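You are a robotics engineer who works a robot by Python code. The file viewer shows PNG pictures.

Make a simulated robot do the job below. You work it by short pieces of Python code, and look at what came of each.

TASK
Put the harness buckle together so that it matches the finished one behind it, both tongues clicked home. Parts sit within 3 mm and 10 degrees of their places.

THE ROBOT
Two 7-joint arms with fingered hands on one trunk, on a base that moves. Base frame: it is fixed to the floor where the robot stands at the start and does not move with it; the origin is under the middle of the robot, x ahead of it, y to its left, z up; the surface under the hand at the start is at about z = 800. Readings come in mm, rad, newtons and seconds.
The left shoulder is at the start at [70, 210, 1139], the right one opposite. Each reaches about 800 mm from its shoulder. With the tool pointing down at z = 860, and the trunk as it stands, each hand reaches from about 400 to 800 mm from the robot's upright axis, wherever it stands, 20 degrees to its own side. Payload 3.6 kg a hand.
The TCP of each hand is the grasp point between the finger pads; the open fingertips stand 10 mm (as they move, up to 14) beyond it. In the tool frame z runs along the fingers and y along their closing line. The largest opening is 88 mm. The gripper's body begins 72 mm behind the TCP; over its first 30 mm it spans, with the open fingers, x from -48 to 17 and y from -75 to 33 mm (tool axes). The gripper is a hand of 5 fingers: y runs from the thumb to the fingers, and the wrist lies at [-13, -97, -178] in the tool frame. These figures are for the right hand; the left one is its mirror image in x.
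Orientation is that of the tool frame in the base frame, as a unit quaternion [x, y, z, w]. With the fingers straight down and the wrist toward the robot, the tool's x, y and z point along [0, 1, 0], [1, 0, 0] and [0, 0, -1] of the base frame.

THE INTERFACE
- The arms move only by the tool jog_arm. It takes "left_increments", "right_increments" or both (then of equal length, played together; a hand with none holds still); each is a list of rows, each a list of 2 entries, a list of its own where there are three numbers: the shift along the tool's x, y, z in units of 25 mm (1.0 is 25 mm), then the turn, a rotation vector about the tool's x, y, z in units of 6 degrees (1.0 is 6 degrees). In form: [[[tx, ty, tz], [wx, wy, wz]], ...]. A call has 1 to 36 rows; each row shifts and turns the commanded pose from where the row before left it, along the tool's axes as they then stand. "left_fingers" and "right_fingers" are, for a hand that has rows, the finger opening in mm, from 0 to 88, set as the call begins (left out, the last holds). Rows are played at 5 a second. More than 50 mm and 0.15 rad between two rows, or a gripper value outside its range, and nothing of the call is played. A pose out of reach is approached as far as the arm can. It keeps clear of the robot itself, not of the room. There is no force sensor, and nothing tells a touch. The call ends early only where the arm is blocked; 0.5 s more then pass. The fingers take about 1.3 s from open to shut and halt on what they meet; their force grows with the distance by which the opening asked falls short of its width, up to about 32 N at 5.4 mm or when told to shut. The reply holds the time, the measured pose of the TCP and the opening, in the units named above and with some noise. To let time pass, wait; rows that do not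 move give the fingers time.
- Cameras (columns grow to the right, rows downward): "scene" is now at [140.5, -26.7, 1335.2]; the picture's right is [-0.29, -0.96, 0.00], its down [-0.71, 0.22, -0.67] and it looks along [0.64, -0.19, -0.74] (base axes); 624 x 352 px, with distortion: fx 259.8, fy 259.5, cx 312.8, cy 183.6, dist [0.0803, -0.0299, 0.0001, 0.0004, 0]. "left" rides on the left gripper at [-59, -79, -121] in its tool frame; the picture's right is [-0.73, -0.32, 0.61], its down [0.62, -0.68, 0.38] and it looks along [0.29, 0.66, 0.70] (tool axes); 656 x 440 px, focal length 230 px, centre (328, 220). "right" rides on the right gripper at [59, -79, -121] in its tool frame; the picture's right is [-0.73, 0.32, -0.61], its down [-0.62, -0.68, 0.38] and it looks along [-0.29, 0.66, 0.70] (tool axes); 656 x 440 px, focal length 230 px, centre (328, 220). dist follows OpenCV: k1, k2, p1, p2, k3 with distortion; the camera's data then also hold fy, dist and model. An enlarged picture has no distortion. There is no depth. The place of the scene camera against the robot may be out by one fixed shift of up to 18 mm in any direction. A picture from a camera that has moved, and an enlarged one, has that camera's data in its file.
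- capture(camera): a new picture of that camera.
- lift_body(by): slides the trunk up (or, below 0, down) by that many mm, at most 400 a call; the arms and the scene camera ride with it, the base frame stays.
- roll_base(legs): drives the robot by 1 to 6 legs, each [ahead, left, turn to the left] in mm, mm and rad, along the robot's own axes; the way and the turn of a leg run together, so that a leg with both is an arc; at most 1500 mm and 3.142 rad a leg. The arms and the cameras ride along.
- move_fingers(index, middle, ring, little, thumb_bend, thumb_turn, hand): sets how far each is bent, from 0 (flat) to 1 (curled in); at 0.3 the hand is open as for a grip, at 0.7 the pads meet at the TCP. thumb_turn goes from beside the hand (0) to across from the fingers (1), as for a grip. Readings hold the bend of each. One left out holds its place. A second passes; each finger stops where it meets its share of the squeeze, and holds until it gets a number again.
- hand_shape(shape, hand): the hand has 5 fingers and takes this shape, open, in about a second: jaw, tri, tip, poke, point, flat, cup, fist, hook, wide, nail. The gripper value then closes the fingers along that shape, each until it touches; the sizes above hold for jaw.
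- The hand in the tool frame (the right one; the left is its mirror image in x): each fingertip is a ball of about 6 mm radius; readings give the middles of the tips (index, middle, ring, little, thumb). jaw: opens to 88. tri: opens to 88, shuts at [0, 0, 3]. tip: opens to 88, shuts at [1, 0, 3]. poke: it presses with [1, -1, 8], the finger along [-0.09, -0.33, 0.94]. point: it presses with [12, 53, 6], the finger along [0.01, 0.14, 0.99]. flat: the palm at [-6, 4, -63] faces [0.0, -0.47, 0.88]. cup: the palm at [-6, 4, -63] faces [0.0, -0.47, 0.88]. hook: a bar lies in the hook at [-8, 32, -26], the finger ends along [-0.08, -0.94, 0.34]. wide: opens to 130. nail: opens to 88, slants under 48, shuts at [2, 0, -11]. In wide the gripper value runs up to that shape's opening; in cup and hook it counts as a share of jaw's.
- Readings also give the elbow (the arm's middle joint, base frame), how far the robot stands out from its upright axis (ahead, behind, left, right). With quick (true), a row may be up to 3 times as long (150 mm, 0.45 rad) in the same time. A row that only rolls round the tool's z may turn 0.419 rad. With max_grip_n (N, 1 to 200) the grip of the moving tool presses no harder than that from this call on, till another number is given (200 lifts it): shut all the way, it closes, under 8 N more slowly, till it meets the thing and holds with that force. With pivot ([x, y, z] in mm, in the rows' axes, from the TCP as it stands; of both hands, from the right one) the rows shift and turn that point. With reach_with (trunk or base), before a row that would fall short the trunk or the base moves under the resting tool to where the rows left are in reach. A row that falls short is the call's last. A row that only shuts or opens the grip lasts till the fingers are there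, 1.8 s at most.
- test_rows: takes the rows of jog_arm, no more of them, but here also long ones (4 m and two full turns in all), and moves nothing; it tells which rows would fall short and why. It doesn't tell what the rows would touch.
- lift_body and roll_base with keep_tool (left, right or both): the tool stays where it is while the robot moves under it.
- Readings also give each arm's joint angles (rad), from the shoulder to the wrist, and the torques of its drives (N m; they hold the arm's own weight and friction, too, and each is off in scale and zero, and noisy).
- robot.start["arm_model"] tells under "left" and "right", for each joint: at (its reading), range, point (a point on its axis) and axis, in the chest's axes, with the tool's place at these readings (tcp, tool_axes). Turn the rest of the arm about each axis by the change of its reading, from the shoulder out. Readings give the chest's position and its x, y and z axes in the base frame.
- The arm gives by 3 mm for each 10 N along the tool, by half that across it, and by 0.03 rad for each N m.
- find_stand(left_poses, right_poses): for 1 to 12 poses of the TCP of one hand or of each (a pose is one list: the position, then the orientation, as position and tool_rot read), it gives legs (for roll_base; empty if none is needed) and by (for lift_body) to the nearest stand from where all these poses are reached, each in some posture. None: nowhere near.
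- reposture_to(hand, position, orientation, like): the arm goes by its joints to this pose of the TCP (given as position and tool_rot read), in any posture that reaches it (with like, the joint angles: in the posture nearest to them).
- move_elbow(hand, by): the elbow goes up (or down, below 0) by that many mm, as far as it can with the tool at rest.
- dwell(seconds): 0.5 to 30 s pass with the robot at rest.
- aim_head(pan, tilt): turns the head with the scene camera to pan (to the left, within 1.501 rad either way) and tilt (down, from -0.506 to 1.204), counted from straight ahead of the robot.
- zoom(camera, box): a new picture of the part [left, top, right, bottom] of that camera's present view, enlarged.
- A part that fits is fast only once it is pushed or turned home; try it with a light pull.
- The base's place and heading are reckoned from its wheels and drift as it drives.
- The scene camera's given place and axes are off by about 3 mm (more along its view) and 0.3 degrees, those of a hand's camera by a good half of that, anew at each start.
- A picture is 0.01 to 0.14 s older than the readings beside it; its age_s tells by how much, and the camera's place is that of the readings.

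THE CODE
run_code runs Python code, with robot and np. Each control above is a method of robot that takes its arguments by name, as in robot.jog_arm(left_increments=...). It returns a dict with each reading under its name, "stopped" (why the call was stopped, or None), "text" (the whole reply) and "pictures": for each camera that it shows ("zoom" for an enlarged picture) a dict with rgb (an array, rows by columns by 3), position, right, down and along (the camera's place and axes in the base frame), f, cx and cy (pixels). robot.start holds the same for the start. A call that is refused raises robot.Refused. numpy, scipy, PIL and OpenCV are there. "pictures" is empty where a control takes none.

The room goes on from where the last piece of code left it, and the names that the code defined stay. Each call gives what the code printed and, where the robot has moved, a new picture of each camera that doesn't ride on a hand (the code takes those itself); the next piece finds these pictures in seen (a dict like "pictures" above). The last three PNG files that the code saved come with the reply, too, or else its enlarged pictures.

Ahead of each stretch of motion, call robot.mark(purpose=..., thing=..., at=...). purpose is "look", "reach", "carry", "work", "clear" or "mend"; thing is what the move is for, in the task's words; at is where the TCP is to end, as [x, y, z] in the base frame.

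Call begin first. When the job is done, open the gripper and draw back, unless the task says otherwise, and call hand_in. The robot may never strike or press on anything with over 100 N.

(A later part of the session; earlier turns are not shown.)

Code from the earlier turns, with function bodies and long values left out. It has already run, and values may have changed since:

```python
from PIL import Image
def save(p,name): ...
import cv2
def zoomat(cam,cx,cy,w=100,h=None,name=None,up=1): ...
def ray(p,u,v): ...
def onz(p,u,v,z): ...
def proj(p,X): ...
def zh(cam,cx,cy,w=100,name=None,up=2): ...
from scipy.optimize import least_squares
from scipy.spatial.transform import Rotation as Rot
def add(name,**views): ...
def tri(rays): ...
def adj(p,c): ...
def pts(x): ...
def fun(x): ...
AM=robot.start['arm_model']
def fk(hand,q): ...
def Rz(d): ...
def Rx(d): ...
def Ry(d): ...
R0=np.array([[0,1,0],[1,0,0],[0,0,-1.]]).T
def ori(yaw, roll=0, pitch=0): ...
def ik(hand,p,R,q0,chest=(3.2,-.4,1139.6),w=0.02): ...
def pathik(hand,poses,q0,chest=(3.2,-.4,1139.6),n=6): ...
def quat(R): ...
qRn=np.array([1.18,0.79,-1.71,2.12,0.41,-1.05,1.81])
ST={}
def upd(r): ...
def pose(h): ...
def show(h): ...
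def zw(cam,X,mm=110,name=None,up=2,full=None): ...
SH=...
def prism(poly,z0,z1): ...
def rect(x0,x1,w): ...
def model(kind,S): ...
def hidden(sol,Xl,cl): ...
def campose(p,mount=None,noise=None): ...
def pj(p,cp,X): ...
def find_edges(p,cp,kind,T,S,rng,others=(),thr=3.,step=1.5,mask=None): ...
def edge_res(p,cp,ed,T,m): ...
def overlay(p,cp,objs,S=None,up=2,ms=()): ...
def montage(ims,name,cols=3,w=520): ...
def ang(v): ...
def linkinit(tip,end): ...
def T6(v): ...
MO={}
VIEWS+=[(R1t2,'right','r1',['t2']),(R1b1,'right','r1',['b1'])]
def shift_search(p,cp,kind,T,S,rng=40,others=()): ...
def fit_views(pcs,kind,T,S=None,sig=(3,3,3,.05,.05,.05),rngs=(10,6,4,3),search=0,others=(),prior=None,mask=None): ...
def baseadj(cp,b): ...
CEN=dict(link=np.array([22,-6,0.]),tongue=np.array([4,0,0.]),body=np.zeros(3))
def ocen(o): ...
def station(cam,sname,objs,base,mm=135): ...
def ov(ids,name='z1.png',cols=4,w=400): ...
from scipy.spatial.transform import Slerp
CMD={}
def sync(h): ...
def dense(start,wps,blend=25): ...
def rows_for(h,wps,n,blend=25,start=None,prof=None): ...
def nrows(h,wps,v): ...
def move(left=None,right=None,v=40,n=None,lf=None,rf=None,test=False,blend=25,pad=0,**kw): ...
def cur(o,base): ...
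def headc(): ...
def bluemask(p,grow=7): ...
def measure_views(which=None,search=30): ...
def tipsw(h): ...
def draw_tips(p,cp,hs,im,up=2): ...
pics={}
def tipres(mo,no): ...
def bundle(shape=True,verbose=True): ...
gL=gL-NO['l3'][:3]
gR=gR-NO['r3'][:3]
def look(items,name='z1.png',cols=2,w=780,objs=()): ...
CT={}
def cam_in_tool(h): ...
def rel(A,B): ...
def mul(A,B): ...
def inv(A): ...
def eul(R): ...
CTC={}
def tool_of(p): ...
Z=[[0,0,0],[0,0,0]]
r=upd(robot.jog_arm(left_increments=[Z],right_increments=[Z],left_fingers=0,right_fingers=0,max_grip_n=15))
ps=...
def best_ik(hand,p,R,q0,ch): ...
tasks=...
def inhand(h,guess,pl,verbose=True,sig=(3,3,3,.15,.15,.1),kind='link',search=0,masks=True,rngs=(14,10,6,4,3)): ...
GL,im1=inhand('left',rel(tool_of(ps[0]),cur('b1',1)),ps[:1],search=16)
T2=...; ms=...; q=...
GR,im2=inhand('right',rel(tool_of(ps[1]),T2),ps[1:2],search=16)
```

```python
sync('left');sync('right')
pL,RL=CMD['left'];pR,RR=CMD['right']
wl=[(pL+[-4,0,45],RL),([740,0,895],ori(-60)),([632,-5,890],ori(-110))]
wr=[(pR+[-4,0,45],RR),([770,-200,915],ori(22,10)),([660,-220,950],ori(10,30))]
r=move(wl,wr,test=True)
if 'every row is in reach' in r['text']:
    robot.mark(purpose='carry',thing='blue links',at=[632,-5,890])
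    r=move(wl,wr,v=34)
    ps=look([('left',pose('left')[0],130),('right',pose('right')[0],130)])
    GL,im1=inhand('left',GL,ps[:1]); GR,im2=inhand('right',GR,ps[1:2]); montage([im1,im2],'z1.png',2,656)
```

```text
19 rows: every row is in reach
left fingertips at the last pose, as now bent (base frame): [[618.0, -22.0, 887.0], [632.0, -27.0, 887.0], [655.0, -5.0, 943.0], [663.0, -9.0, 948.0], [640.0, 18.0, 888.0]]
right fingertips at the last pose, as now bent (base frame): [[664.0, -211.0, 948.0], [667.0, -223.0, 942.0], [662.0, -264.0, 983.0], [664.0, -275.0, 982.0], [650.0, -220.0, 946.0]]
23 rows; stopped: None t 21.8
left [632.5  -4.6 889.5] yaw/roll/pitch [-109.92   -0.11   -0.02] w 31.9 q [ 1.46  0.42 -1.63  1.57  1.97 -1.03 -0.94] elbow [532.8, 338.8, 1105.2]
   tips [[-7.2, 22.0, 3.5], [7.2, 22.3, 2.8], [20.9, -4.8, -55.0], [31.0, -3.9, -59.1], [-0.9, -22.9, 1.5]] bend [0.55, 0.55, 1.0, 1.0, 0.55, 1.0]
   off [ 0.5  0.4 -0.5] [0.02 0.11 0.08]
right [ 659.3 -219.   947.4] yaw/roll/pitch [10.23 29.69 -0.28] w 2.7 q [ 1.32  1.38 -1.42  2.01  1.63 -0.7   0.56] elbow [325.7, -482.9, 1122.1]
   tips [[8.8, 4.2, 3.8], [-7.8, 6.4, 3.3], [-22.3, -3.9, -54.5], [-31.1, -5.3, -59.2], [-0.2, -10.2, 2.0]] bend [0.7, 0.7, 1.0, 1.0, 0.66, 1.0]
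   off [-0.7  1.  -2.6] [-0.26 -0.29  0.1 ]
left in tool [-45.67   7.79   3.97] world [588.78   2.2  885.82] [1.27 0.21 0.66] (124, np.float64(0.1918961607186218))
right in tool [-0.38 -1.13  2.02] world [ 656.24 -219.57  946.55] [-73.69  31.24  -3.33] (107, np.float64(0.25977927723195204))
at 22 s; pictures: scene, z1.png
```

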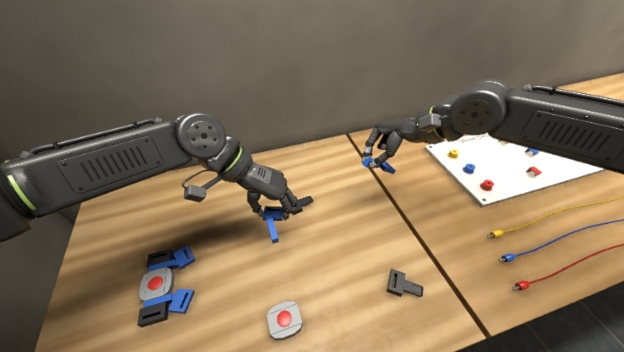

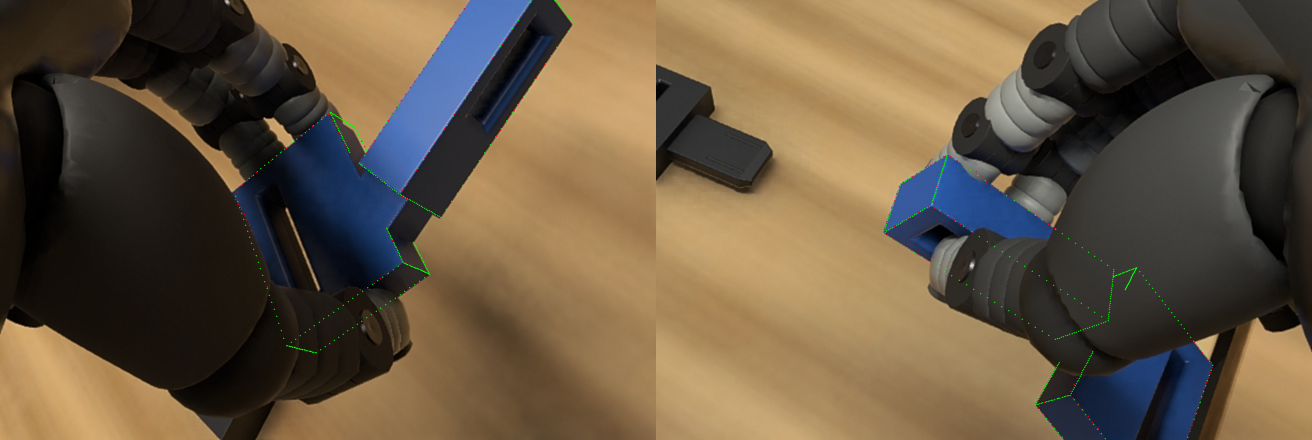

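```python
robot.mark(purpose='carry',thing='first blue link',at=[510,-28,890])
r=upd(robot.roll_base(legs=[[-122,-24,0]])); print(r['stopped'],r['time_s'],r['robot x, y, heading'],r['chest position']); show('left'); show('right')
i1,fs=station('scene','s4',['t1','t2','B'],2)
i2,fl=station('left','l4',['B','t1'],2,130)
i3,fr=station('right','r4',['B','t2','t1'],2,130)
montage([fl['rgb'],fr['rgb']],'z2.png',2,656)
ov(i1+i2+i3)
```

```text
None 24.0 [47.8, -0.1, 0.002] [50.4, 1.5, 1137.5]
left [510.4 -29.2 891.1] yaw/roll/pitch [-109.92   -0.13    0.09] w 32.1 q [ 1.46  0.42 -1.63  1.57  1.98 -1.03 -0.94] elbow [407.8, 309.9, 1102.5]
   tips [[-7.6, 21.5, 2.4], [7.2, 22.3, 2.8], [21.2, -3.7, -54.9], [31.0, -3.9, -59.1], [0.2, -23.1, 2.3]] bend [0.55, 0.56, 1.0, 1.0, 0.55, 1.0]
right [ 538.  -242.7  947.7] yaw/roll/pitch [10.23 29.69 -0.28] w 2.4 q [ 1.32  1.38 -1.42  2.01  1.63 -0.7   0.56] elbow [203.0, -504.6, 1121.7]
   tips [[7.9, 6.7, 4.0], [-9.2, 4.5, 3.3], [-22.3, -3.9, -54.5], [-31.1, -5.3, -59.2], [1.2, -8.7, 1.5]] bend [0.68, 0.7, 1.0, 1.0, 0.66, 1.0]
at 24 s; pictures: scene, z2.png, z1.png
```

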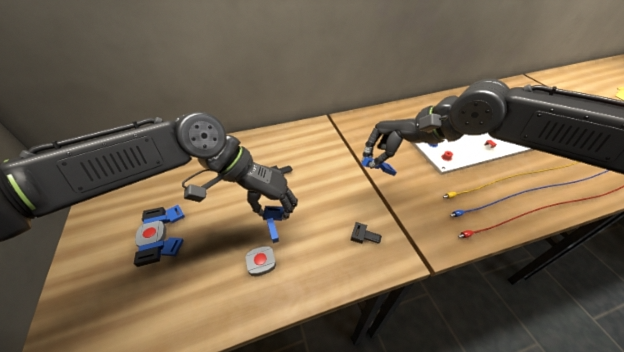

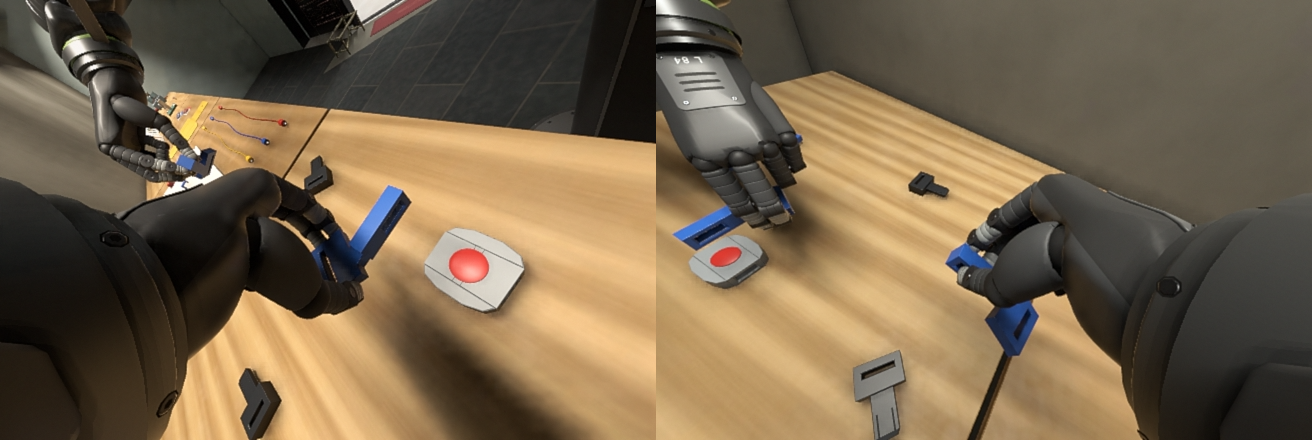

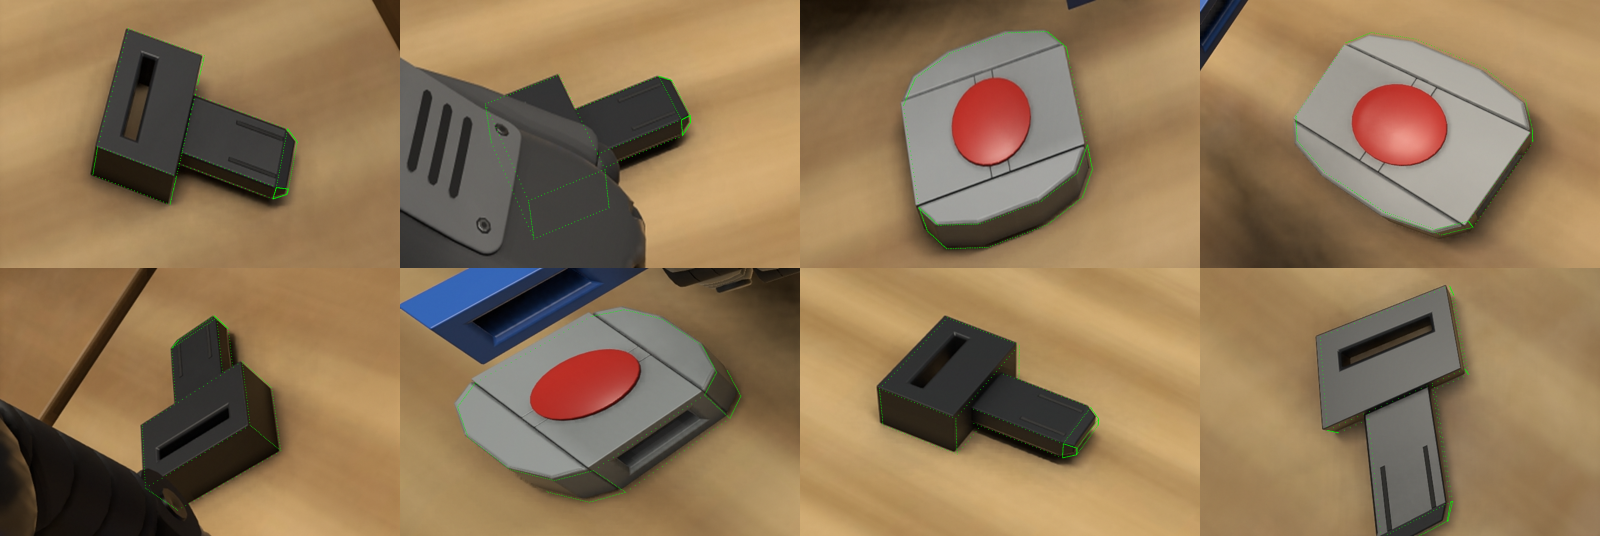

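```python
ids=[i for i in i1+i2+i3 if not(VIEWS[i][1]=='scene' and VIEWS[i][3]==['t2'])]
measure_views(ids,search=20); bundle(verbose=False)
def rects(p,cp,T,polys,up=2,im=None,col=(0,255,0)):
    im=overlay(p,cp,[],up=up) if im is None else im
    for Pl in polys:
        uv=pj(p,cp,np.array(Pl,float)@T[1].T+T[0])*up
        for u,v in uv: cv2.drawMarker(im,(int(round(u)),int(round(v))),col,cv2.MARKER_CROSS,9,1)
    return im
TB=cur('B',2)
p=zw('right',TB[0]+TB[1]@[-20,0,0],75); cp=campose(p,MO['right'])
T,ms,q=fit_views([(p,cp)],'body',TB,search=30,sig=(5,5,5,.01,.01,.03)); print(T[0],eul(T[1]),q)
im1=rects(p,cp,T,[[(-SH['b_L'],a*11.5,b*4.7) for a in(-1,1) for b in(-1,1)]])
pl=zw('left',mul(pose('left'),GL)[0]+[8,0,0],80); cpl=campose(pl,MO['left'])
G,_=inhand('left',GL,[pl]); Tl=mul(tool_of(pl),G)
im2=rects(pl,cpl,Tl,[[(a*11.5,SH['l_w'],b*4.7) for a in(-1,1) for b in(-1,1)]])
Image.fromarray(im1).save('z1.png');Image.fromarray(im2).save('z2.png')
```

```text
30 scene s4 t1 n 262 med 0.24 [0.03 0.87 0.45]
32 scene s4 B n 207 med 0.23 [0.42 0.78 0.26]
33 left l4 B n 172 med 0.30 [1.42 0.18 0.73]
34 left l4 t1 n 218 med 0.24 [0.32 0.26 0.71]
35 right r4 B n 183 med 0.39 [ 0.19 -0.57  2.57]
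36 right r4 t2 n 244 med 0.24 [-0.08  1.1   0.32]
37 right r4 t1 n 234 med 0.51 [-0.77  1.51  0.28]
cost 188.0929494954328 table z 800.03 +- 0.59
{'H': 7.76, 't_hw': 20.81, 't_hl': 26.66, 't_bw': 9.88, 't_bt': 3.17, 't_bl': 31.66, 't_tl': 35.63, 't_tw': 7.86, 't_tt': 1.44, 'l_x0': -15.3, 'l_x1': 30.29, 'l_w': 5.9, 'l_wl': 11.0, 'l_wh': 4.5, 'l_hx': 32.75, 'l_hy': -4.89, 'l_a': -22.06, 'l_hw': 18.87, 'l_hl': 28.67, 'l_ht': 4.79, 'b_L': 27.81, 'b_w': 15.83, 'b_x1': 22.66, 'b_y1': 22.68, 'b_x2': 10.0, 'b_y2': 26.62}
scene [-10.65   8.56  14.85] [-0.01  0.1   0.27]
left [-2.26  1.43 -1.08] [0.   0.12 0.07]
right [-0.08 -0.39 -3.35] [-0.11  0.14  0.07]
B [459.19  15.24 807.79  91.6 ]
b1 [824.87 -56.67 807.79  98.1 ]
b2 [ 868.27 -170.32  807.79  -58.29]
t1 [ 453.07 -216.04  807.79 -127.61]
t2 [701.66 -75.57 807.79 -80.91]
{1: array([-1.61, -1.59,  0.04]), 2: array([-0.4 , -0.42,  0.17])}
[459.07  14.35 810.54] [91.77  0.08  0.33] (106, np.float64(0.26653119229337935))
left in tool [-45.05   7.53   3.51] world [465.33 -21.09 887.28] [ 1.81 -0.76  0.71] (99, np.float64(0.215142384385554))
at 24 s; pictures: z1.png, z2.png
```

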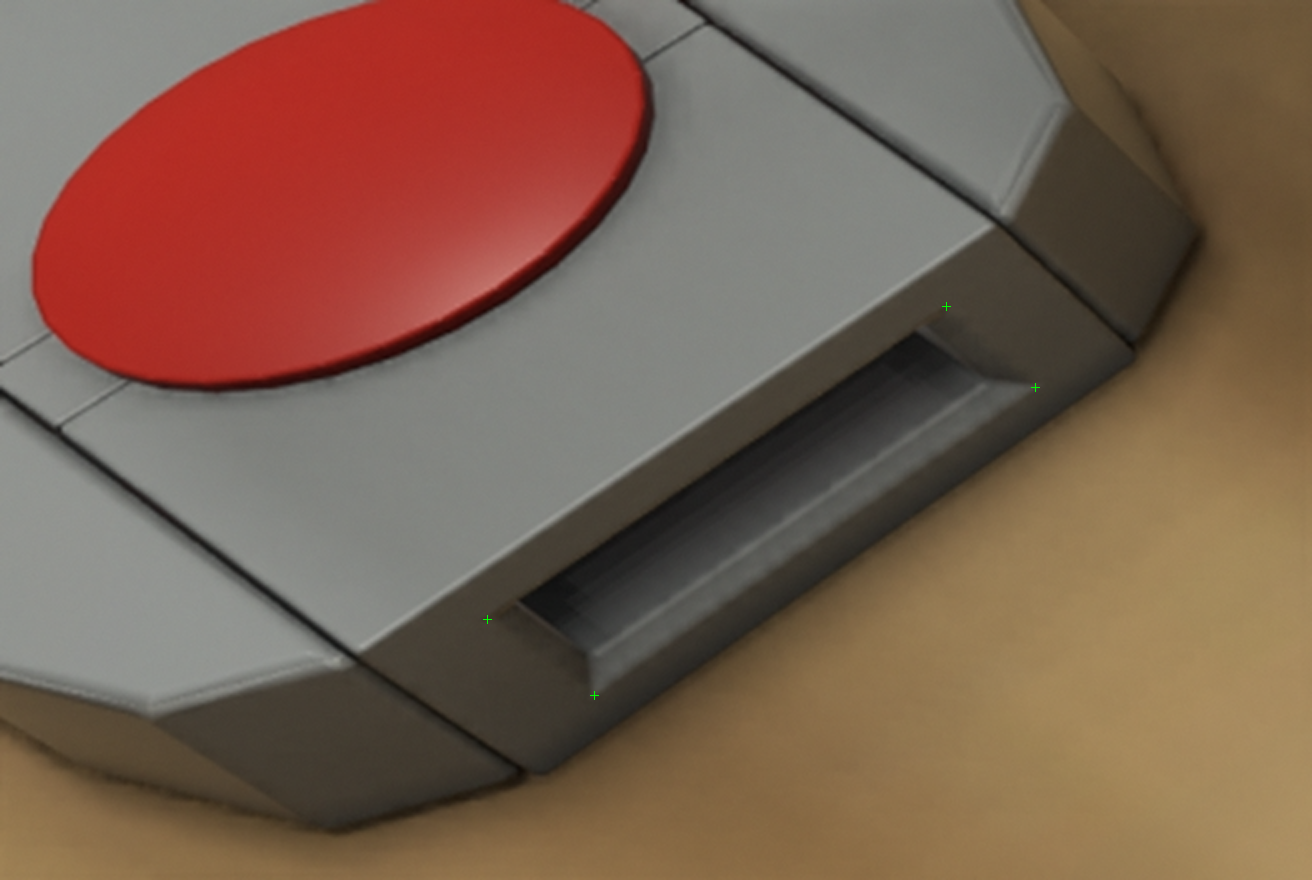

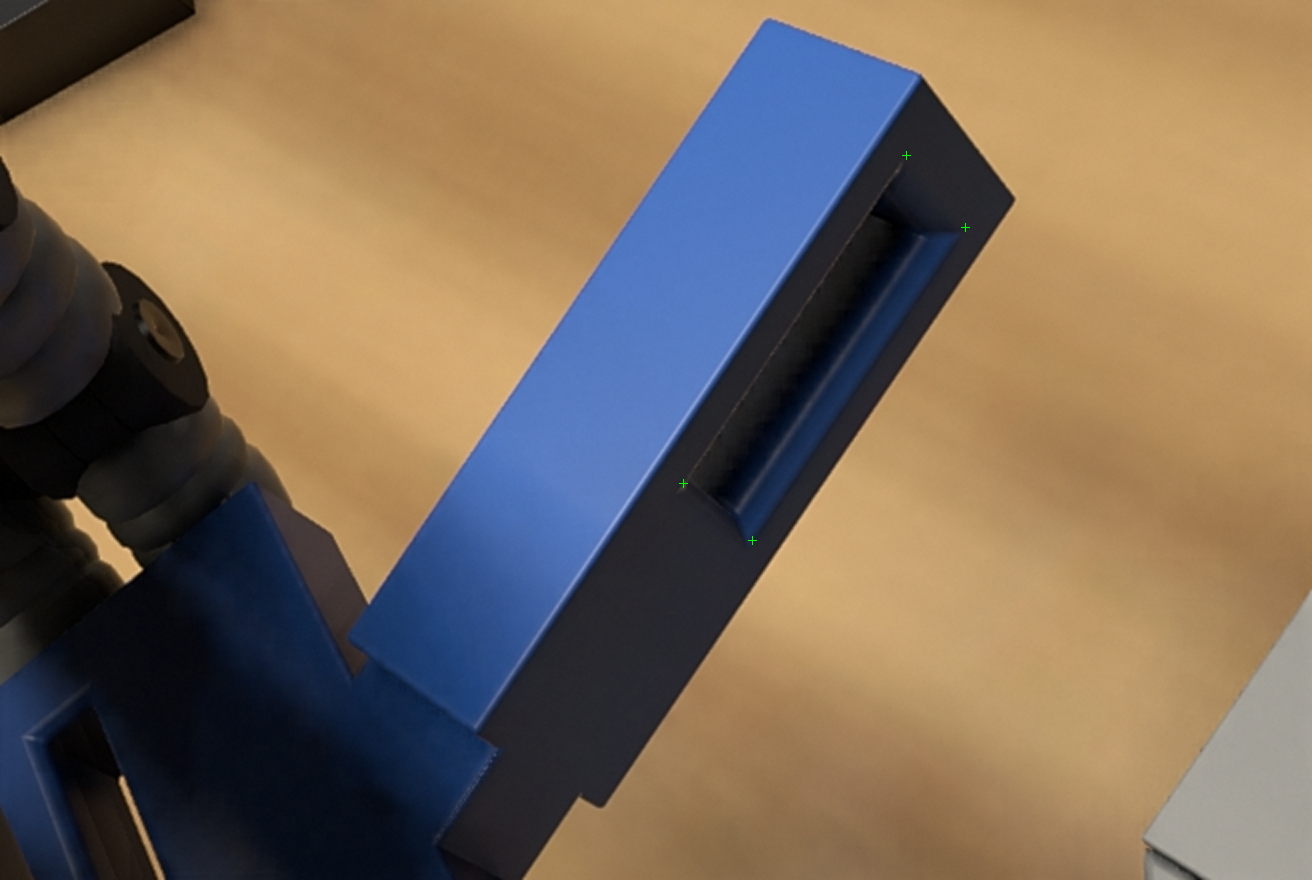

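```python
def darkmask(p): return None
def joint(objs,views,search=16,name='z1.png',cols=3,w=520,verbose=True):
    """objs: name -> (kind, pose, on_table); views: list of (camera, [names], centre, mm)"""
    V=[]; fulls={}
    for cam,names,X,mm in views:
        if cam not in fulls: fulls[cam]=robot.capture(camera=cam)['pictures'][cam]
        X=np.array(X,float) if X is not None else np.mean([objs[n][1][0]+objs[n][1][1]@CEN[objs[n][0]] for n in names],0)
        V.append((zw(cam,X-campose(fulls[cam])[1]@MO[cam][:3],mm,full=fulls[cam]),cam,names))
    return joint_fit(objs,V,search,name,cols,w,verbose)
def joint_fit(objs,V,search=16,name='z1.png',cols=3,w=520,verbose=True):
    on=list(objs); cams=sorted({v[1] for v in V}); eds={k:model(k,SH)[1] for k in('link','tongue','body')}
    def un(x):
        Ts={n:(objs[n][1][0]+x[6*i:6*i+3],cv2.Rodrigues(x[6*i+3:6*i+6].copy())[0]@objs[n][1][1]) for i,n in enumerate(on)}
        k=6*len(on); return Ts,{c:x[k+6*i:k+6*i+6] for i,c in enumerate(cams)}
    x=np.zeros(6*len(on)+6*len(cams)); base=[campose(p,MO[c]) for p,c,_ in V]
    def cpx(j,no): n=no[V[j][1]]; return base[j][0]+n[:3],cv2.Rodrigues(n[3:].copy())[0]@base[j][1]
    masks=[bluemask(p) for p,_,_ in V]; M={}
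    def mk(j,n): return masks[j] if objs[n][0]=='link' else V[j][0].get('mask')
    Ts,no=un(x)
    for j,(p,c,names) in enumerate(V):
        for n in names:
            oth=[(objs[m][0],Ts[m]) for m in on if m!=n]
            sg=(4,4,4,.01,.01,.04) if objs[n][2] else (4,4,4,.05,.05,.05)
            M[j,n]=fit_views([(p,base[j])],objs[n][0],Ts[n],search=search,sig=sg,mask=mk(j,n),others=oth)[1][0]
    for it,rg in enumerate((None,4,3)):
        if rg:
            for j,(p,c,names) in enumerate(V):
                for n in names: M[j,n]=find_edges(p,cpx(j,no),objs[n][0],Ts[n],SH,rg,[(objs[m][0],Ts[m]) for m in on if m!=n],mask=mk(j,n))
        def f(x):
            Ts,no=un(x); r=[]; cps=[cpx(j,no) for j in range(len(V))]
            for (j,n),m in M.items():
                if len(m['idx']): e=edge_res(V[j][0],cps[j],eds[objs[n][0]],Ts[n],m); r.append(np.sign(e)*np.sqrt(np.log1p(e**2))/2)
            for i,n in enumerate(on):
                r.append(x[6*i:6*i+6]/[8,8,8,.2,.2,.2])
                if objs[n][2]: r.append(np.r_[(Ts[n][0][2]-807.8)/.15,Ts[n][1][:2,2]/.004])
            for c in cams: r.append(no[c]/[1,1,1,.002,.002,.002])
            return np.concatenate(r)
        s=least_squares(f,x,x_scale='jac',max_nfev=15); x=s.x; Ts,no=un(x)
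    ims=[]
    for j,(p,c,names) in enumerate(V):
        ims.append(overlay(p,cpx(j,no),[(objs[n][0],Ts[n]) for n in names],ms=[M[j,n] for n in names]))
        if verbose: print(' ',c,[(n,len(M[j,n]['idx']),round(float(np.median(np.abs(edge_res(p,cpx(j,no),eds[objs[n][0]],Ts[n],M[j,n])))),2) if len(M[j,n]['idx']) else None) for n in names],end='')
    if name: montage(ims,name,cols,w)
    tools={}
    for j,(p,c,_) in enumerate(V):
        if c!='scene': tools[c]=mul(cpx(j,no),inv(CTC[c]))
    if verbose:
        print()
        for n in on: print(n,Ts[n][0],eul(Ts[n][1]))
        for c in cams: print(' cam',c,no[c][:3],'tool',tools[c][0] if c in tools else '', 'read',pose(c)[0] if c in tools else '')
    global LASTV; LASTV=V
    return Ts,tools
def link_goal(TB,side,gap,up=0):
    """side -1: the body's right end, link as it lay; +1: left end, link turned over"""
    t=TB[0]+TB[1]@[side*(SH['b_L']+SH['l_w']+gap),0,0]; t[2]=807.8+up
    R=Rz(ang(TB[1][:,0])-90)@(np.eye(3) if side<0 else Rx(180)); return t-R@[0.15,0,0],R
Ts,tools=joint(dict(B=('body',TB,True),b1=('link',mul(pose('left'),GL),False)),[('left',['B'],None,110),('left',['b1'],None,120),('scene',['B'],None,130),('scene',['b1'],None,130),('right',['B'],None,120)])
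TB=Ts['B']; GL=rel(tools['left'],Ts['b1'])
def hand_for(h,Tobj,Tgoal,tool):
    """aim for the hand, in the frame of its readings, that takes the held part from Tobj to Tgoal"""
    D=rel(tool,mul(mul(Tgoal,inv(Tobj)),tool)); return mul(CMD[h],D)
sync('left')
w1=hand_for('left',Ts['b1'],link_goal(TB,-1,5,28),tools['left']); w2=hand_for('left',Ts['b1'],link_goal(TB,-1,4,4),tools['left'])
print(w1[0],w2[0]); r=move([w1,w2],test=True)
```

```text
left [('B', 173, 0.49)]  left [('b1', 130, 0.26)]  scene [('B', 188, 0.26)]  scene [('b1', 220, 0.26)]  right [('B', 183, 0.43)]
B [459.54  15.49 807.84] [91.4   0.03 -0.06]
b1 [465.04 -21.27 887.42] [ 2.07 -0.74  0.33]
 cam left [-0.14 -0.06  0.09] tool [509.86 -29.77 890.93] read [510.4 -29.2 891.1]
 cam right [ 0.21  0.18 -1.22] tool [ 535.41 -242.37  947.32] read [ 538.  -242.7  947.7]
 cam scene [-0.07 -0.1  -0.71] tool  read 
[505.55 -31.8  838.98] [505.47 -30.86 814.97]
3 rows: every row is in reach
left fingertips at the last pose, as now bent (base frame): [[491.0, -48.0, 811.0], [504.0, -53.0, 811.0], [527.0, -33.0, 869.0], [537.0, -37.0, 873.0], [513.0, -8.0, 812.0]]
at 24 s; pictures: scene, z1.png
```

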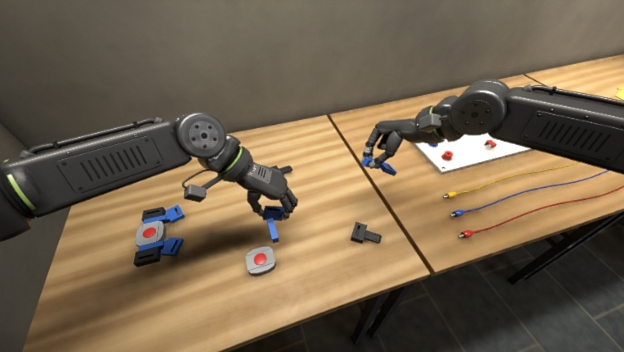

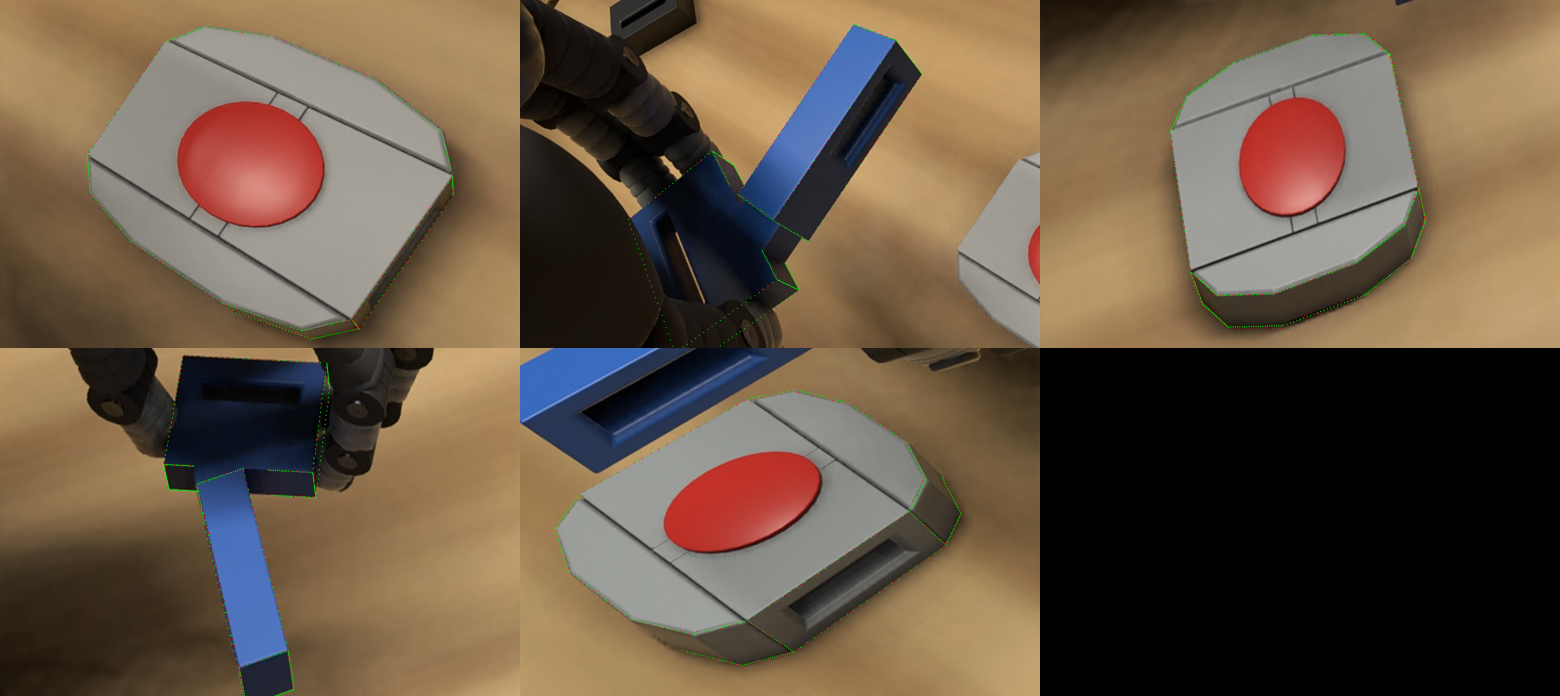

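```python
robot.mark(purpose='carry',thing='first blue link',at=w2[0].tolist())
r=move([w1,w2],n=8,blend=12)
def meas_link(name,G,others={}):
    objs=dict(B=('body',TB,True)); objs.update(others); objs[name]=('link',mul(pose('left'),G),False)
    return joint(objs,[('left',['B'],None,110),('left',[name],None,120),('scene',['B',name],None,170),('right',['B',name],None,170)],cols=2,w=656)
Ts,tools=meas_link('b1',GL)
TB=Ts['B']; GL=rel(tools['left'],Ts['b1']); print('link in body',rel(TB,Ts['b1'])[0],eul(rel(TB,Ts['b1'])[1]))
```

```text
8 rows; stopped: None t 26.0
left [505.7 -30.3 814.8] yaw/roll/pitch [-110.51   -0.73   -0.48] w 32.1 q [ 1.32  0.38 -1.68  1.48  1.93 -0.95 -1.04] elbow [402.1, 302.3, 1059.5]
   tips [[-7.6, 21.5, 2.4], [7.2, 22.3, 2.8], [21.2, -3.7, -54.9], [31.0, -3.9, -59.1], [0.2, -23.1, 2.3]] bend [0.55, 0.56, 1.0, 1.0, 0.55, 1.0]
   off [ 0.23  0.56 -0.17] [0.02 0.03 0.09]
  left [('B', 175, 0.48)]  left [('b1', 117, 0.25)]  scene [('B', 169, 0.25), ('b1', 174, 0.29)]  right [('B', 147, 0.52), ('b1', 143, 0.27)]
B [459.48  15.65 807.81] [91.46 -0.01 -0.02]
b1 [460.52 -23.05 812.16] [ 1.69 -0.02  0.12]
 cam left [-0.14  0.49  0.52] tool [505.31 -31.84 815.07] read [505.7 -30.3 814.8]
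 cam right [ 0.11 -0.13 -0.75] tool [ 535.65 -242.53  947.76] read [ 538.4 -242.6  947.7]
 cam scene [ 0.04 -0.34 -0.26] tool  read 
link in body [-38.71  -0.06   4.36] [-89.77   0.     0.11]
at 26 s; pictures: scene, z1.png
```

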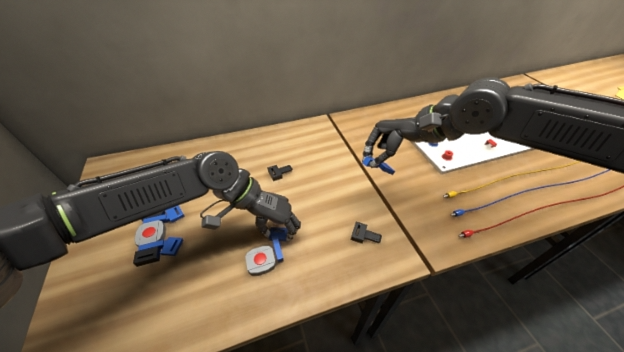

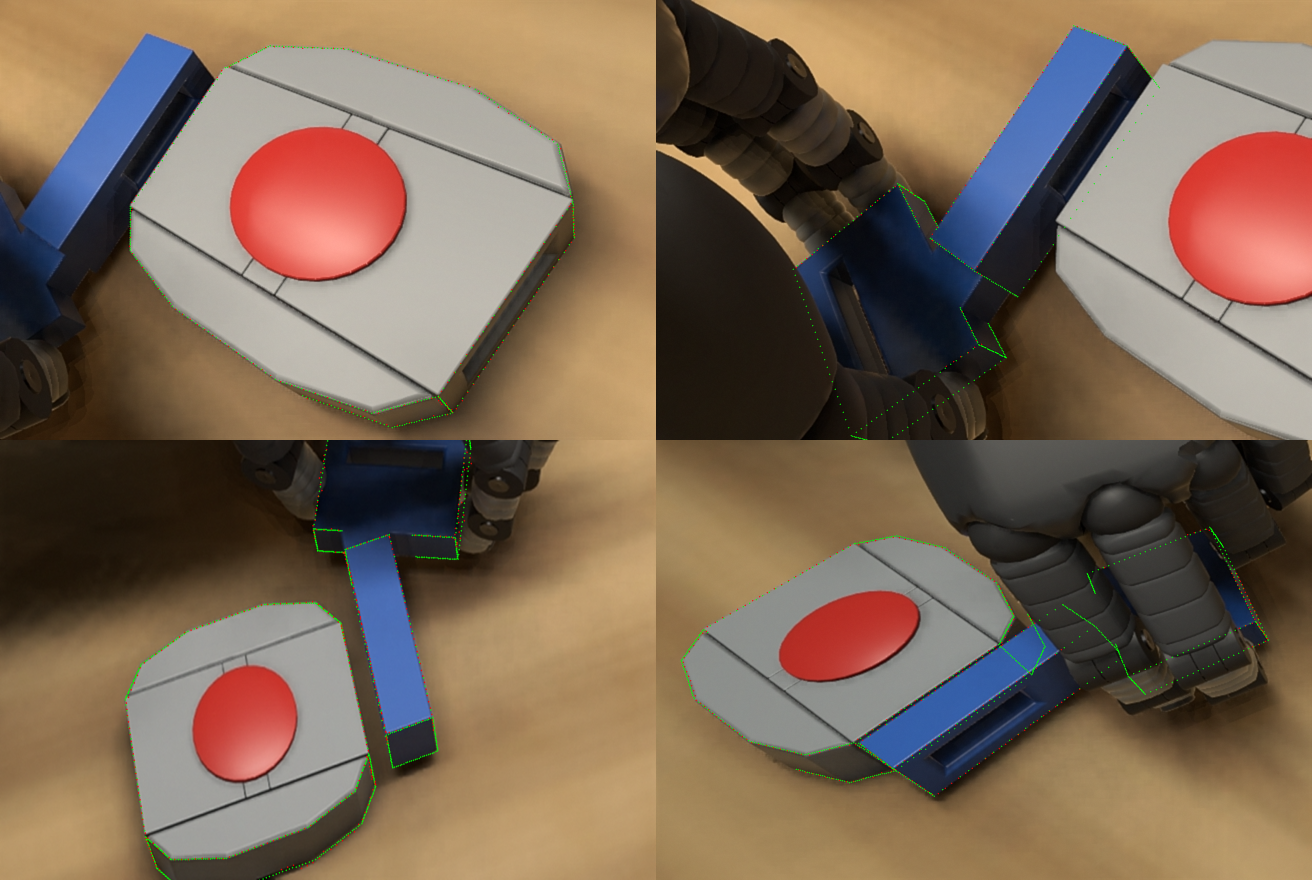

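```python
sync('left')
w=hand_for('left',Ts['b1'],link_goal(TB,-1,0.5,-0.1),tools['left'])
robot.mark(purpose='carry',thing='first blue link',at=w[0].tolist())
r=move([w],n=3)
Ts,tools=meas_link('b1',GL)
TB=Ts['B']; GL=rel(tools['left'],Ts['b1']); print('link in body',rel(TB,Ts['b1'])[0],eul(rel(TB,Ts['b1'])[1]))
```

```text
3 rows; stopped: None t 26.9
left [504.8 -25.4 809.5] yaw/roll/pitch [-110.51   -0.73   -0.48] w 32.1 q [ 1.32  0.39 -1.68  1.48  1.93 -0.95 -1.05] elbow [398.9, 305.5, 1057.0]
   tips [[-7.6, 21.5, 2.4], [7.2, 22.3, 2.8], [21.2, -3.7, -54.9], [31.0, -3.9, -59.1], [0.2, -23.1, 2.3]] bend [0.55, 0.56, 1.0, 1.0, 0.55, 1.0]
   off [-0.53  0.6  -0.83] [ 0.13 -0.01  0.23]
  left [('B', 175, 0.29)]  left [('b1', 116, 0.22)]  scene [('B', 172, 0.26), ('b1', 177, 0.35)]  right [('B', 125, 0.76), ('b1', 150, 0.23)]
B [459.82  15.3  807.8 ] [91.64 -0.07 -0.06]
b1 [460.51 -18.69 808.97] [1.71 1.23 1.11]
 cam left [-0.42  0.56  0.68] tool [505.26 -27.6  810.52] read [504.8 -25.4 809.5]
 cam right [ 0.26 -0.22 -0.52] tool [ 535.82 -242.78  947.88] read [ 538.3 -242.6  947.6]
 cam scene [ 0.14 -0.31 -0.27] tool  read 
link in body [-34.     0.28   1.21] [-89.94   1.29   1.04]
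at 27 s; pictures: scene, z1.png
```

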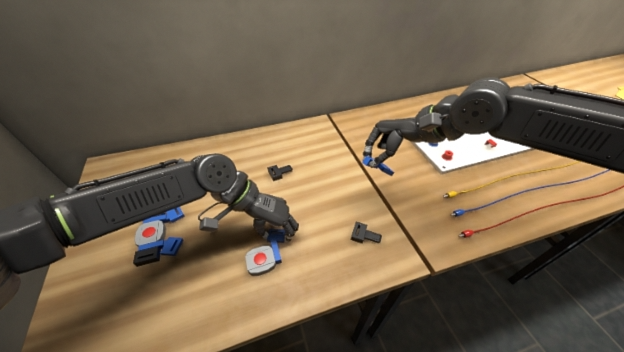

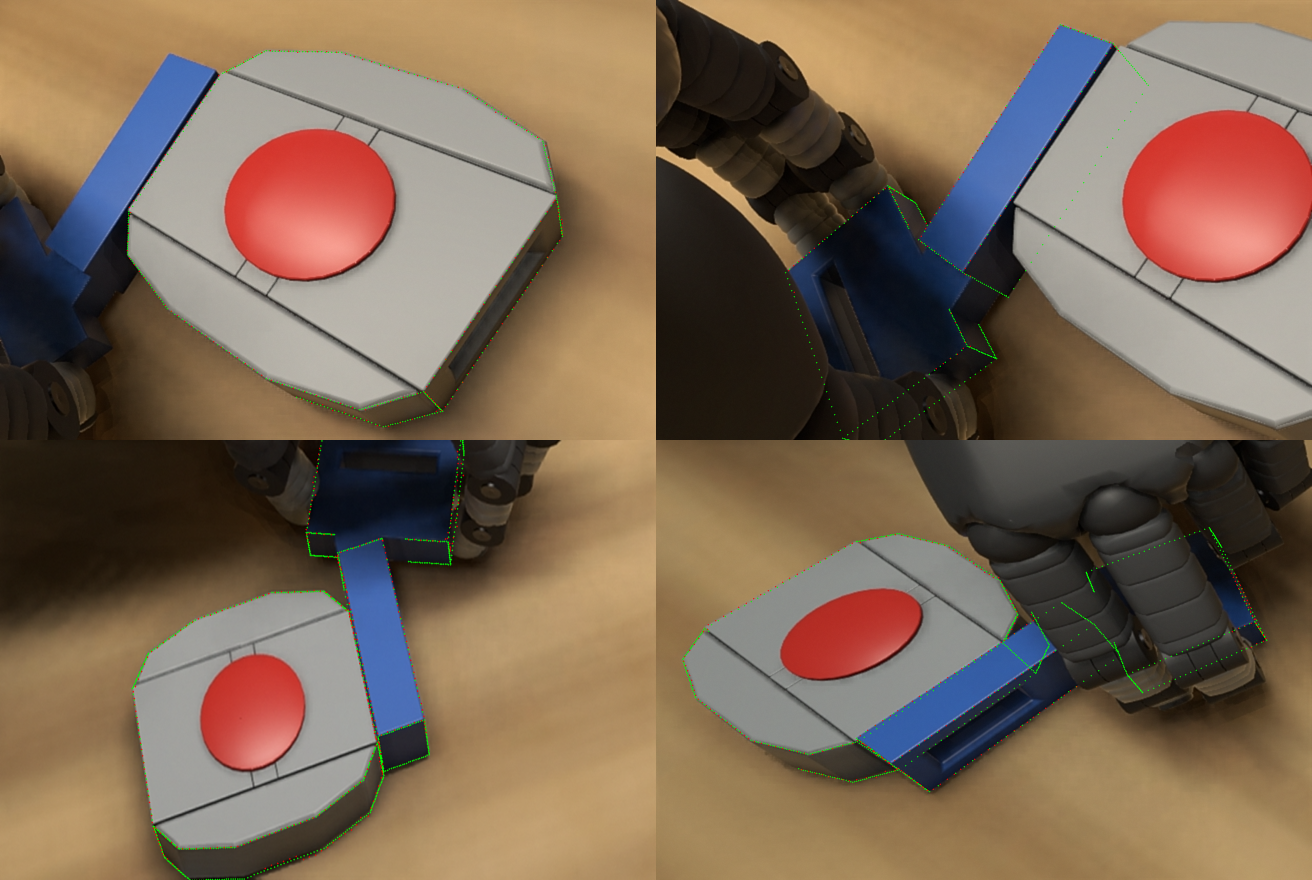

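```python
a=SH['l_a']
Rg=Rz(-a)      # link axes in the left tool: head direction along +x, link z along +z
GT=(np.array([0,0,3.])-Rg@headc(),Rg); print('window in left tool',GT[0], 'fingers side (link axes)',Rg.T@[0,1,0])
pR_=look([('right',pose('right')[0]+pose('right')[1]@[-18,0,0],150)],name='z1.png')
GR,im=inhand('right',GR,pR_); print(eul(R0@GR[1]))
ch=np.array([51,1,1139.]); qL=np.array(ST['left_joint angles']); qR=np.array(ST['right_joint angles'])
res=[]
for x in(520,580):
  for z in(960,1010):
    for roll in(80,90):
      for spin in(0,-11,-22):
        TR=(np.array([x,-10,z]),Rx(roll)@R0@Rz(spin)); TL=mul(mul(TR,GR),inv(GT))
        q1,e1,m1,j1=best_ik('right',*TR,np.array([.6,.7,-.7,2,1.2,-.6,.9]),ch); q2,e2,m2,j2=best_ik('left',*TL,np.array([.6,.7,-.7,2,1.2,-.6,.9]),ch)
        print(x,z,roll,spin,'R',q1,'L',q2,'%.2f %.2f'%(m1,m2),'el',(fk('right',q1)[2][3]+ch).round(0),(fk('left',q2)[2][3]+ch).round(0))
print(TL[0],Rot.from_matrix(TL[1]@R0.T).as_euler('ZXY',degrees=True),TL[1])
```

```text
window in left tool [-46.52  -7.77   3.  ] fingers side (link axes) [0.38 0.93 0.  ]
right in tool [-0.16 -0.77  1.51] world [ 534.65 -241.9   947.02] [-74.57  38.82  -2.87] (146, np.float64(0.2535517969757507))
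[-85.87   9.31  -5.63]
520 960 80 0 R [ 0.27  0.61 -0.55  2.11  0.98 -0.52  1.21] L [ 0.06  0.4  -0.48  2.08  0.8  -0.56  1.47] 0.40 0.44 el [ 212. -371.  895.] [163. 319. 854.]
520 960 80 -11 R [ 0.37  0.73 -0.73  2.06  1.08 -0.23  1.05] L [ 0.08  0.43 -0.54  2.01  0.82 -0.32  1.31] 0.45 0.51 el [ 226. -400.  923.] [166. 325. 857.]
520 960 80 -22 R [ 0.14  0.41 -0.37  2.    1.52 -0.53  0.22] L [ 0.45  0.7  -1.08  1.92  1.79  0.3   0.49] 0.52 0.59 el [ 186. -322.  861.] [241. 389. 920.]
520 960 90 0 R [ 0.3   0.69 -0.68  2.05  1.16 -0.23  1.16] L [ 0.13  0.46 -0.5   2.15  0.64 -0.72  1.58] 0.47 0.37 el [ 214. -389.  908.] [179. 334. 863.]
520 960 90 -11 R [ 0.1   0.39 -0.37  1.99  1.55 -0.48  0.39] L [ 0.09  0.44 -0.5   2.08  0.67 -0.53  1.37] 0.52 0.43 el [ 174. -315.  855.] [171. 328. 859.]
520 960 90 -22 R [ 0.06  0.25 -0.26  1.92  1.75 -0.6  -0.05] L [ 0.12  0.47 -0.56  2.    0.73 -0.29  1.2 ] 0.59 0.51 el [ 165. -277.  842.] [177. 337. 864.]
520 1010 80 0 R [ 0.37  0.63 -0.54  2.19  0.91 -0.62  1.4 ] L [ 0.13  0.39 -0.45  2.19  0.72 -0.7   1.62] 0.32 0.33 el [ 235. -378.  910.] [182. 317. 857.]
520 1010 80 -11 R [ 0.35  0.64 -0.55  2.15  1.03 -0.46  1.11] L [ 0.11  0.38 -0.47  2.13  0.71 -0.5   1.45] 0.36 0.39 el [ 229. -380.  908.] [175. 314. 855.]
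520 1010 80 -22 R [ 0.54  0.82 -0.84  2.1   1.06 -0.11  1.05] L [ 0.13  0.41 -0.53  2.05  0.74 -0.26  1.29] 0.42 0.46 el [ 251. -418.  956.] [180. 321. 858.]
520 1010 90 0 R [ 0.26  0.55 -0.47  2.15  1.07 -0.49  1.24] L [ 0.26  0.52 -0.54  2.24  0.61 -0.83  1.78] 0.37 0.27 el [ 213. -359.  888.] [212. 351. 881.]
520 1010 90 -11 R [ 0.38  0.72 -0.7   2.1   1.12 -0.15  1.13] L [ 0.17  0.44 -0.48  2.19  0.62 -0.68  1.51] 0.42 0.32 el [ 230. -397.  922.] [191. 329. 864.]
520 1010 90 -22 R [ 0.15  0.35 -0.32  2.04  1.6  -0.5   0.25] L [ 0.16  0.44 -0.49  2.12  0.65 -0.46  1.31] 0.48 0.39 el [ 189. -306.  856.] [188. 330. 864.]
580 960 80 0 R [ 0.5   0.62 -0.69  1.88  1.17 -0.43  1.11] L [ 0.27  0.41 -0.55  1.87  0.93 -0.5   1.43] 0.63 0.65 el [ 263. -371.  921.] [219. 319. 869.]
580 960 80 -11 R [ 0.37  0.47 -0.5   1.83  1.41 -0.49  0.57] L [ 0.3   0.44 -0.64  1.8   0.99 -0.25  1.26] 0.68 0.72 el [ 244. -336.  888.] [225. 328. 875.]
580 960 80 -22 R [ 0.3   0.33 -0.35  1.76  1.61 -0.6   0.1 ] L [ 0.42  0.52 -0.84  1.71  1.08  0.06  1.14] 0.73 0.81 el [ 232. -298.  868.] [249. 346. 895.]
580 960 90 0 R [ 0.33  0.44 -0.48  1.82  1.44 -0.47  0.75] L [ 0.31  0.44 -0.55  1.93  0.77 -0.67  1.53] 0.69 0.58 el [ 235. -327.  880.] [230. 329. 877.]
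580 960 90 -11 R [ 0.26  0.3  -0.35  1.76  1.64 -0.55  0.29] L [ 0.3   0.44 -0.57  1.87  0.8  -0.47  1.33] 0.70 0.64 el [ 222. -291.  861.] [225. 327. 875.]
580 960 90 -22 R [ 0.24  0.2  -0.26  1.69  1.81 -0.65 -0.11] L [ 0.34  0.48 -0.67  1.79  0.9  -0.22  1.14] 0.60 0.72 el [ 218. -262.  853.] [234. 338. 884.]
580 1010 80 0 R [ 0.56  0.62 -0.64  1.96  1.08 -0.55  1.28] L [ 0.32  0.39 -0.5   1.97  0.84 -0.65  1.57] 0.56 0.54 el [ 278. -372.  933.] [233. 315. 873.]
580 1010 80 -11 R [ 0.66  0.72 -0.83  1.92  1.23 -0.27  1.07] L [ 0.31  0.4  -0.53  1.91  0.85 -0.44  1.4 ] 0.60 0.60 el [ 285. -395.  959.] [230. 316. 872.]
580 1010 80 -22 R [ 0.4   0.42 -0.42  1.86  1.49 -0.55  0.37] L [ 0.34  0.43 -0.62  1.83  0.92 -0.19  1.23] 0.65 0.68 el [ 255. -322.  887.] [237. 324. 878.]
580 1010 90 0 R [ 0.5   0.6  -0.63  1.91  1.27 -0.37  1.14] L [ 0.42  0.49 -0.58  2.02  0.74 -0.77  1.7 ] 0.60 0.49 el [ 265. -367.  919.] [255. 342. 896.]
580 1010 90 -11 R [ 0.36  0.41 -0.43  1.87  1.49 -0.48  0.59] L [ 0.35  0.43 -0.52  1.97  0.74 -0.62  1.45] 0.65 0.54 el [ 245. -320.  881.] [240. 326. 881.]
580 1010 90 -22 R [ 0.31  0.27 -0.31  1.8   1.69 -0.58  0.14] L [ 0.36  0.45 -0.57  1.9   0.79 -0.39  1.27] 0.67 0.61 el [ 236. -283.  864.] [241. 331. 883.]
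[589.78   0.91 964.43] [-31.6  -82.33 -40.54] [[ 0.07  0.98  0.16]
 [ 0.11  0.15 -0.98]
 [-0.99  0.09 -0.1 ]]
at 27 s; pictures: z1.png
```

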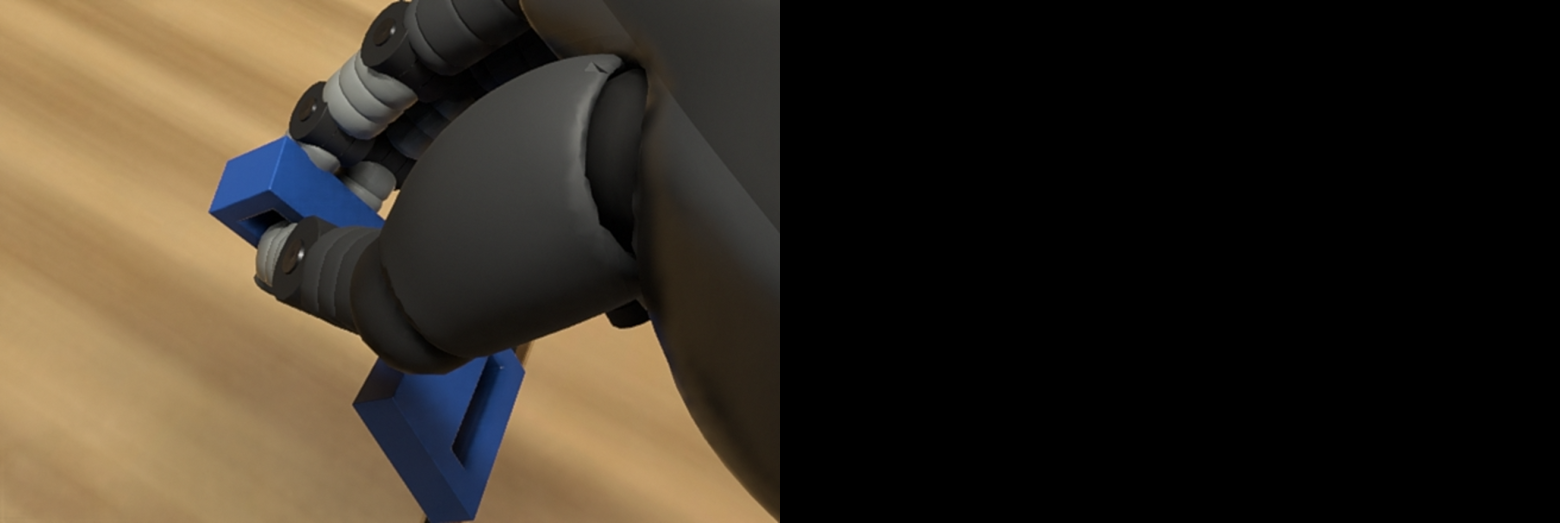

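```python
robot.mark(purpose='clear',thing='first blue link',at=[505,-26,850])
r=upd(robot.jog_arm(left_increments=[Z],left_fingers=52)); show('left')
sync('left');sync('right')
TRh=(np.array([560,-15,1000.]),Rx(84)@R0@Rz(-4)); TLh=mul(mul(TRh,GR),inv(GT)); TLpre=mul(TLh,(np.array([0,0,-55.]),np.eye(3)))
print(TLh[0],TLpre[0],'wrist',mul(TLpre,(np.array([13,-97,-178.]),np.eye(3)))[0])
pL,RL=CMD['left']
mid=Slerp([0,1],Rot.from_matrix(np.array([RL,TLpre[1]])))
wl=[(pL+[0,0,45],RL),([530,45,925],mid(.4).as_matrix()),TLpre]
wr=[TRh]
r=move(wl,wr,test=True)
pathik('left',[('w%d'%i,*w) for i,w in enumerate(wl)],np.array(ST['left_joint angles']),ch)
pathik('right',[('w%d'%i,*w) for i,w in enumerate(wr)],np.array(ST['right_joint angles']),ch)
ps=look([('left',[480,-10,808],150),('scene',[475,0,808],170)])
```

```text
left [504.8 -25.1 809.2] yaw/roll/pitch [-110.51   -0.73   -0.48] w 51.9 q [ 1.32  0.4  -1.68  1.48  1.93 -0.95 -1.05] elbow [398.9, 305.5, 1057.0]
   tips [[-6.4, 31.8, 3.1], [7.1, 32.1, 3.1], [20.6, -5.8, -46.8], [30.8, -7.4, -52.3], [0.3, -33.4, 1.5]] bend [0.47, 0.47, 0.95, 0.97, 0.47, 1.0]
[555.22  -8.99 952.76] [548.63  45.56 955.07] wrist [430.73 210.02 972.88]
28 rows: every row is in reach
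left fingertips at the last pose, as now bent (base frame): [[582.0, 46.0, 955.0], [578.0, 46.0, 941.0], [533.0, 90.0, 938.0], [529.0, 96.0, 929.0], [517.0, 39.0, 963.0]]
right fingertips at the last pose, as now bent (base frame): [[565.0, -10.0, 1007.0], [564.0, -13.0, 989.0], [557.0, -72.0, 984.0], [556.0, -77.0, 975.0], [549.0, -13.0, 1001.0]]
left w0 [ 1.39  0.41 -1.66  1.53  1.97 -0.99 -1.  ] err 0.0 0.0 worst 0.0 [ 405.  309. 1085.]
left w1 [ 0.96  0.7  -1.04  1.55  2.15 -1.03 -0.53] err 0.0 0.0 worst 0.0 [ 331.  390. 1007.]
left w2 [ 0.16  0.47 -0.34  2.08  0.97 -0.67  1.36] err 0.0 0.0 worst 0.0 [191. 342. 870.]
right w0 [ 0.57  0.75 -0.8   1.99  1.08 -0.27  1.32] err 0.0 0.0 worst 0.0 [ 265. -403.  950.]
at 29 s; pictures: scene, z1.png
```

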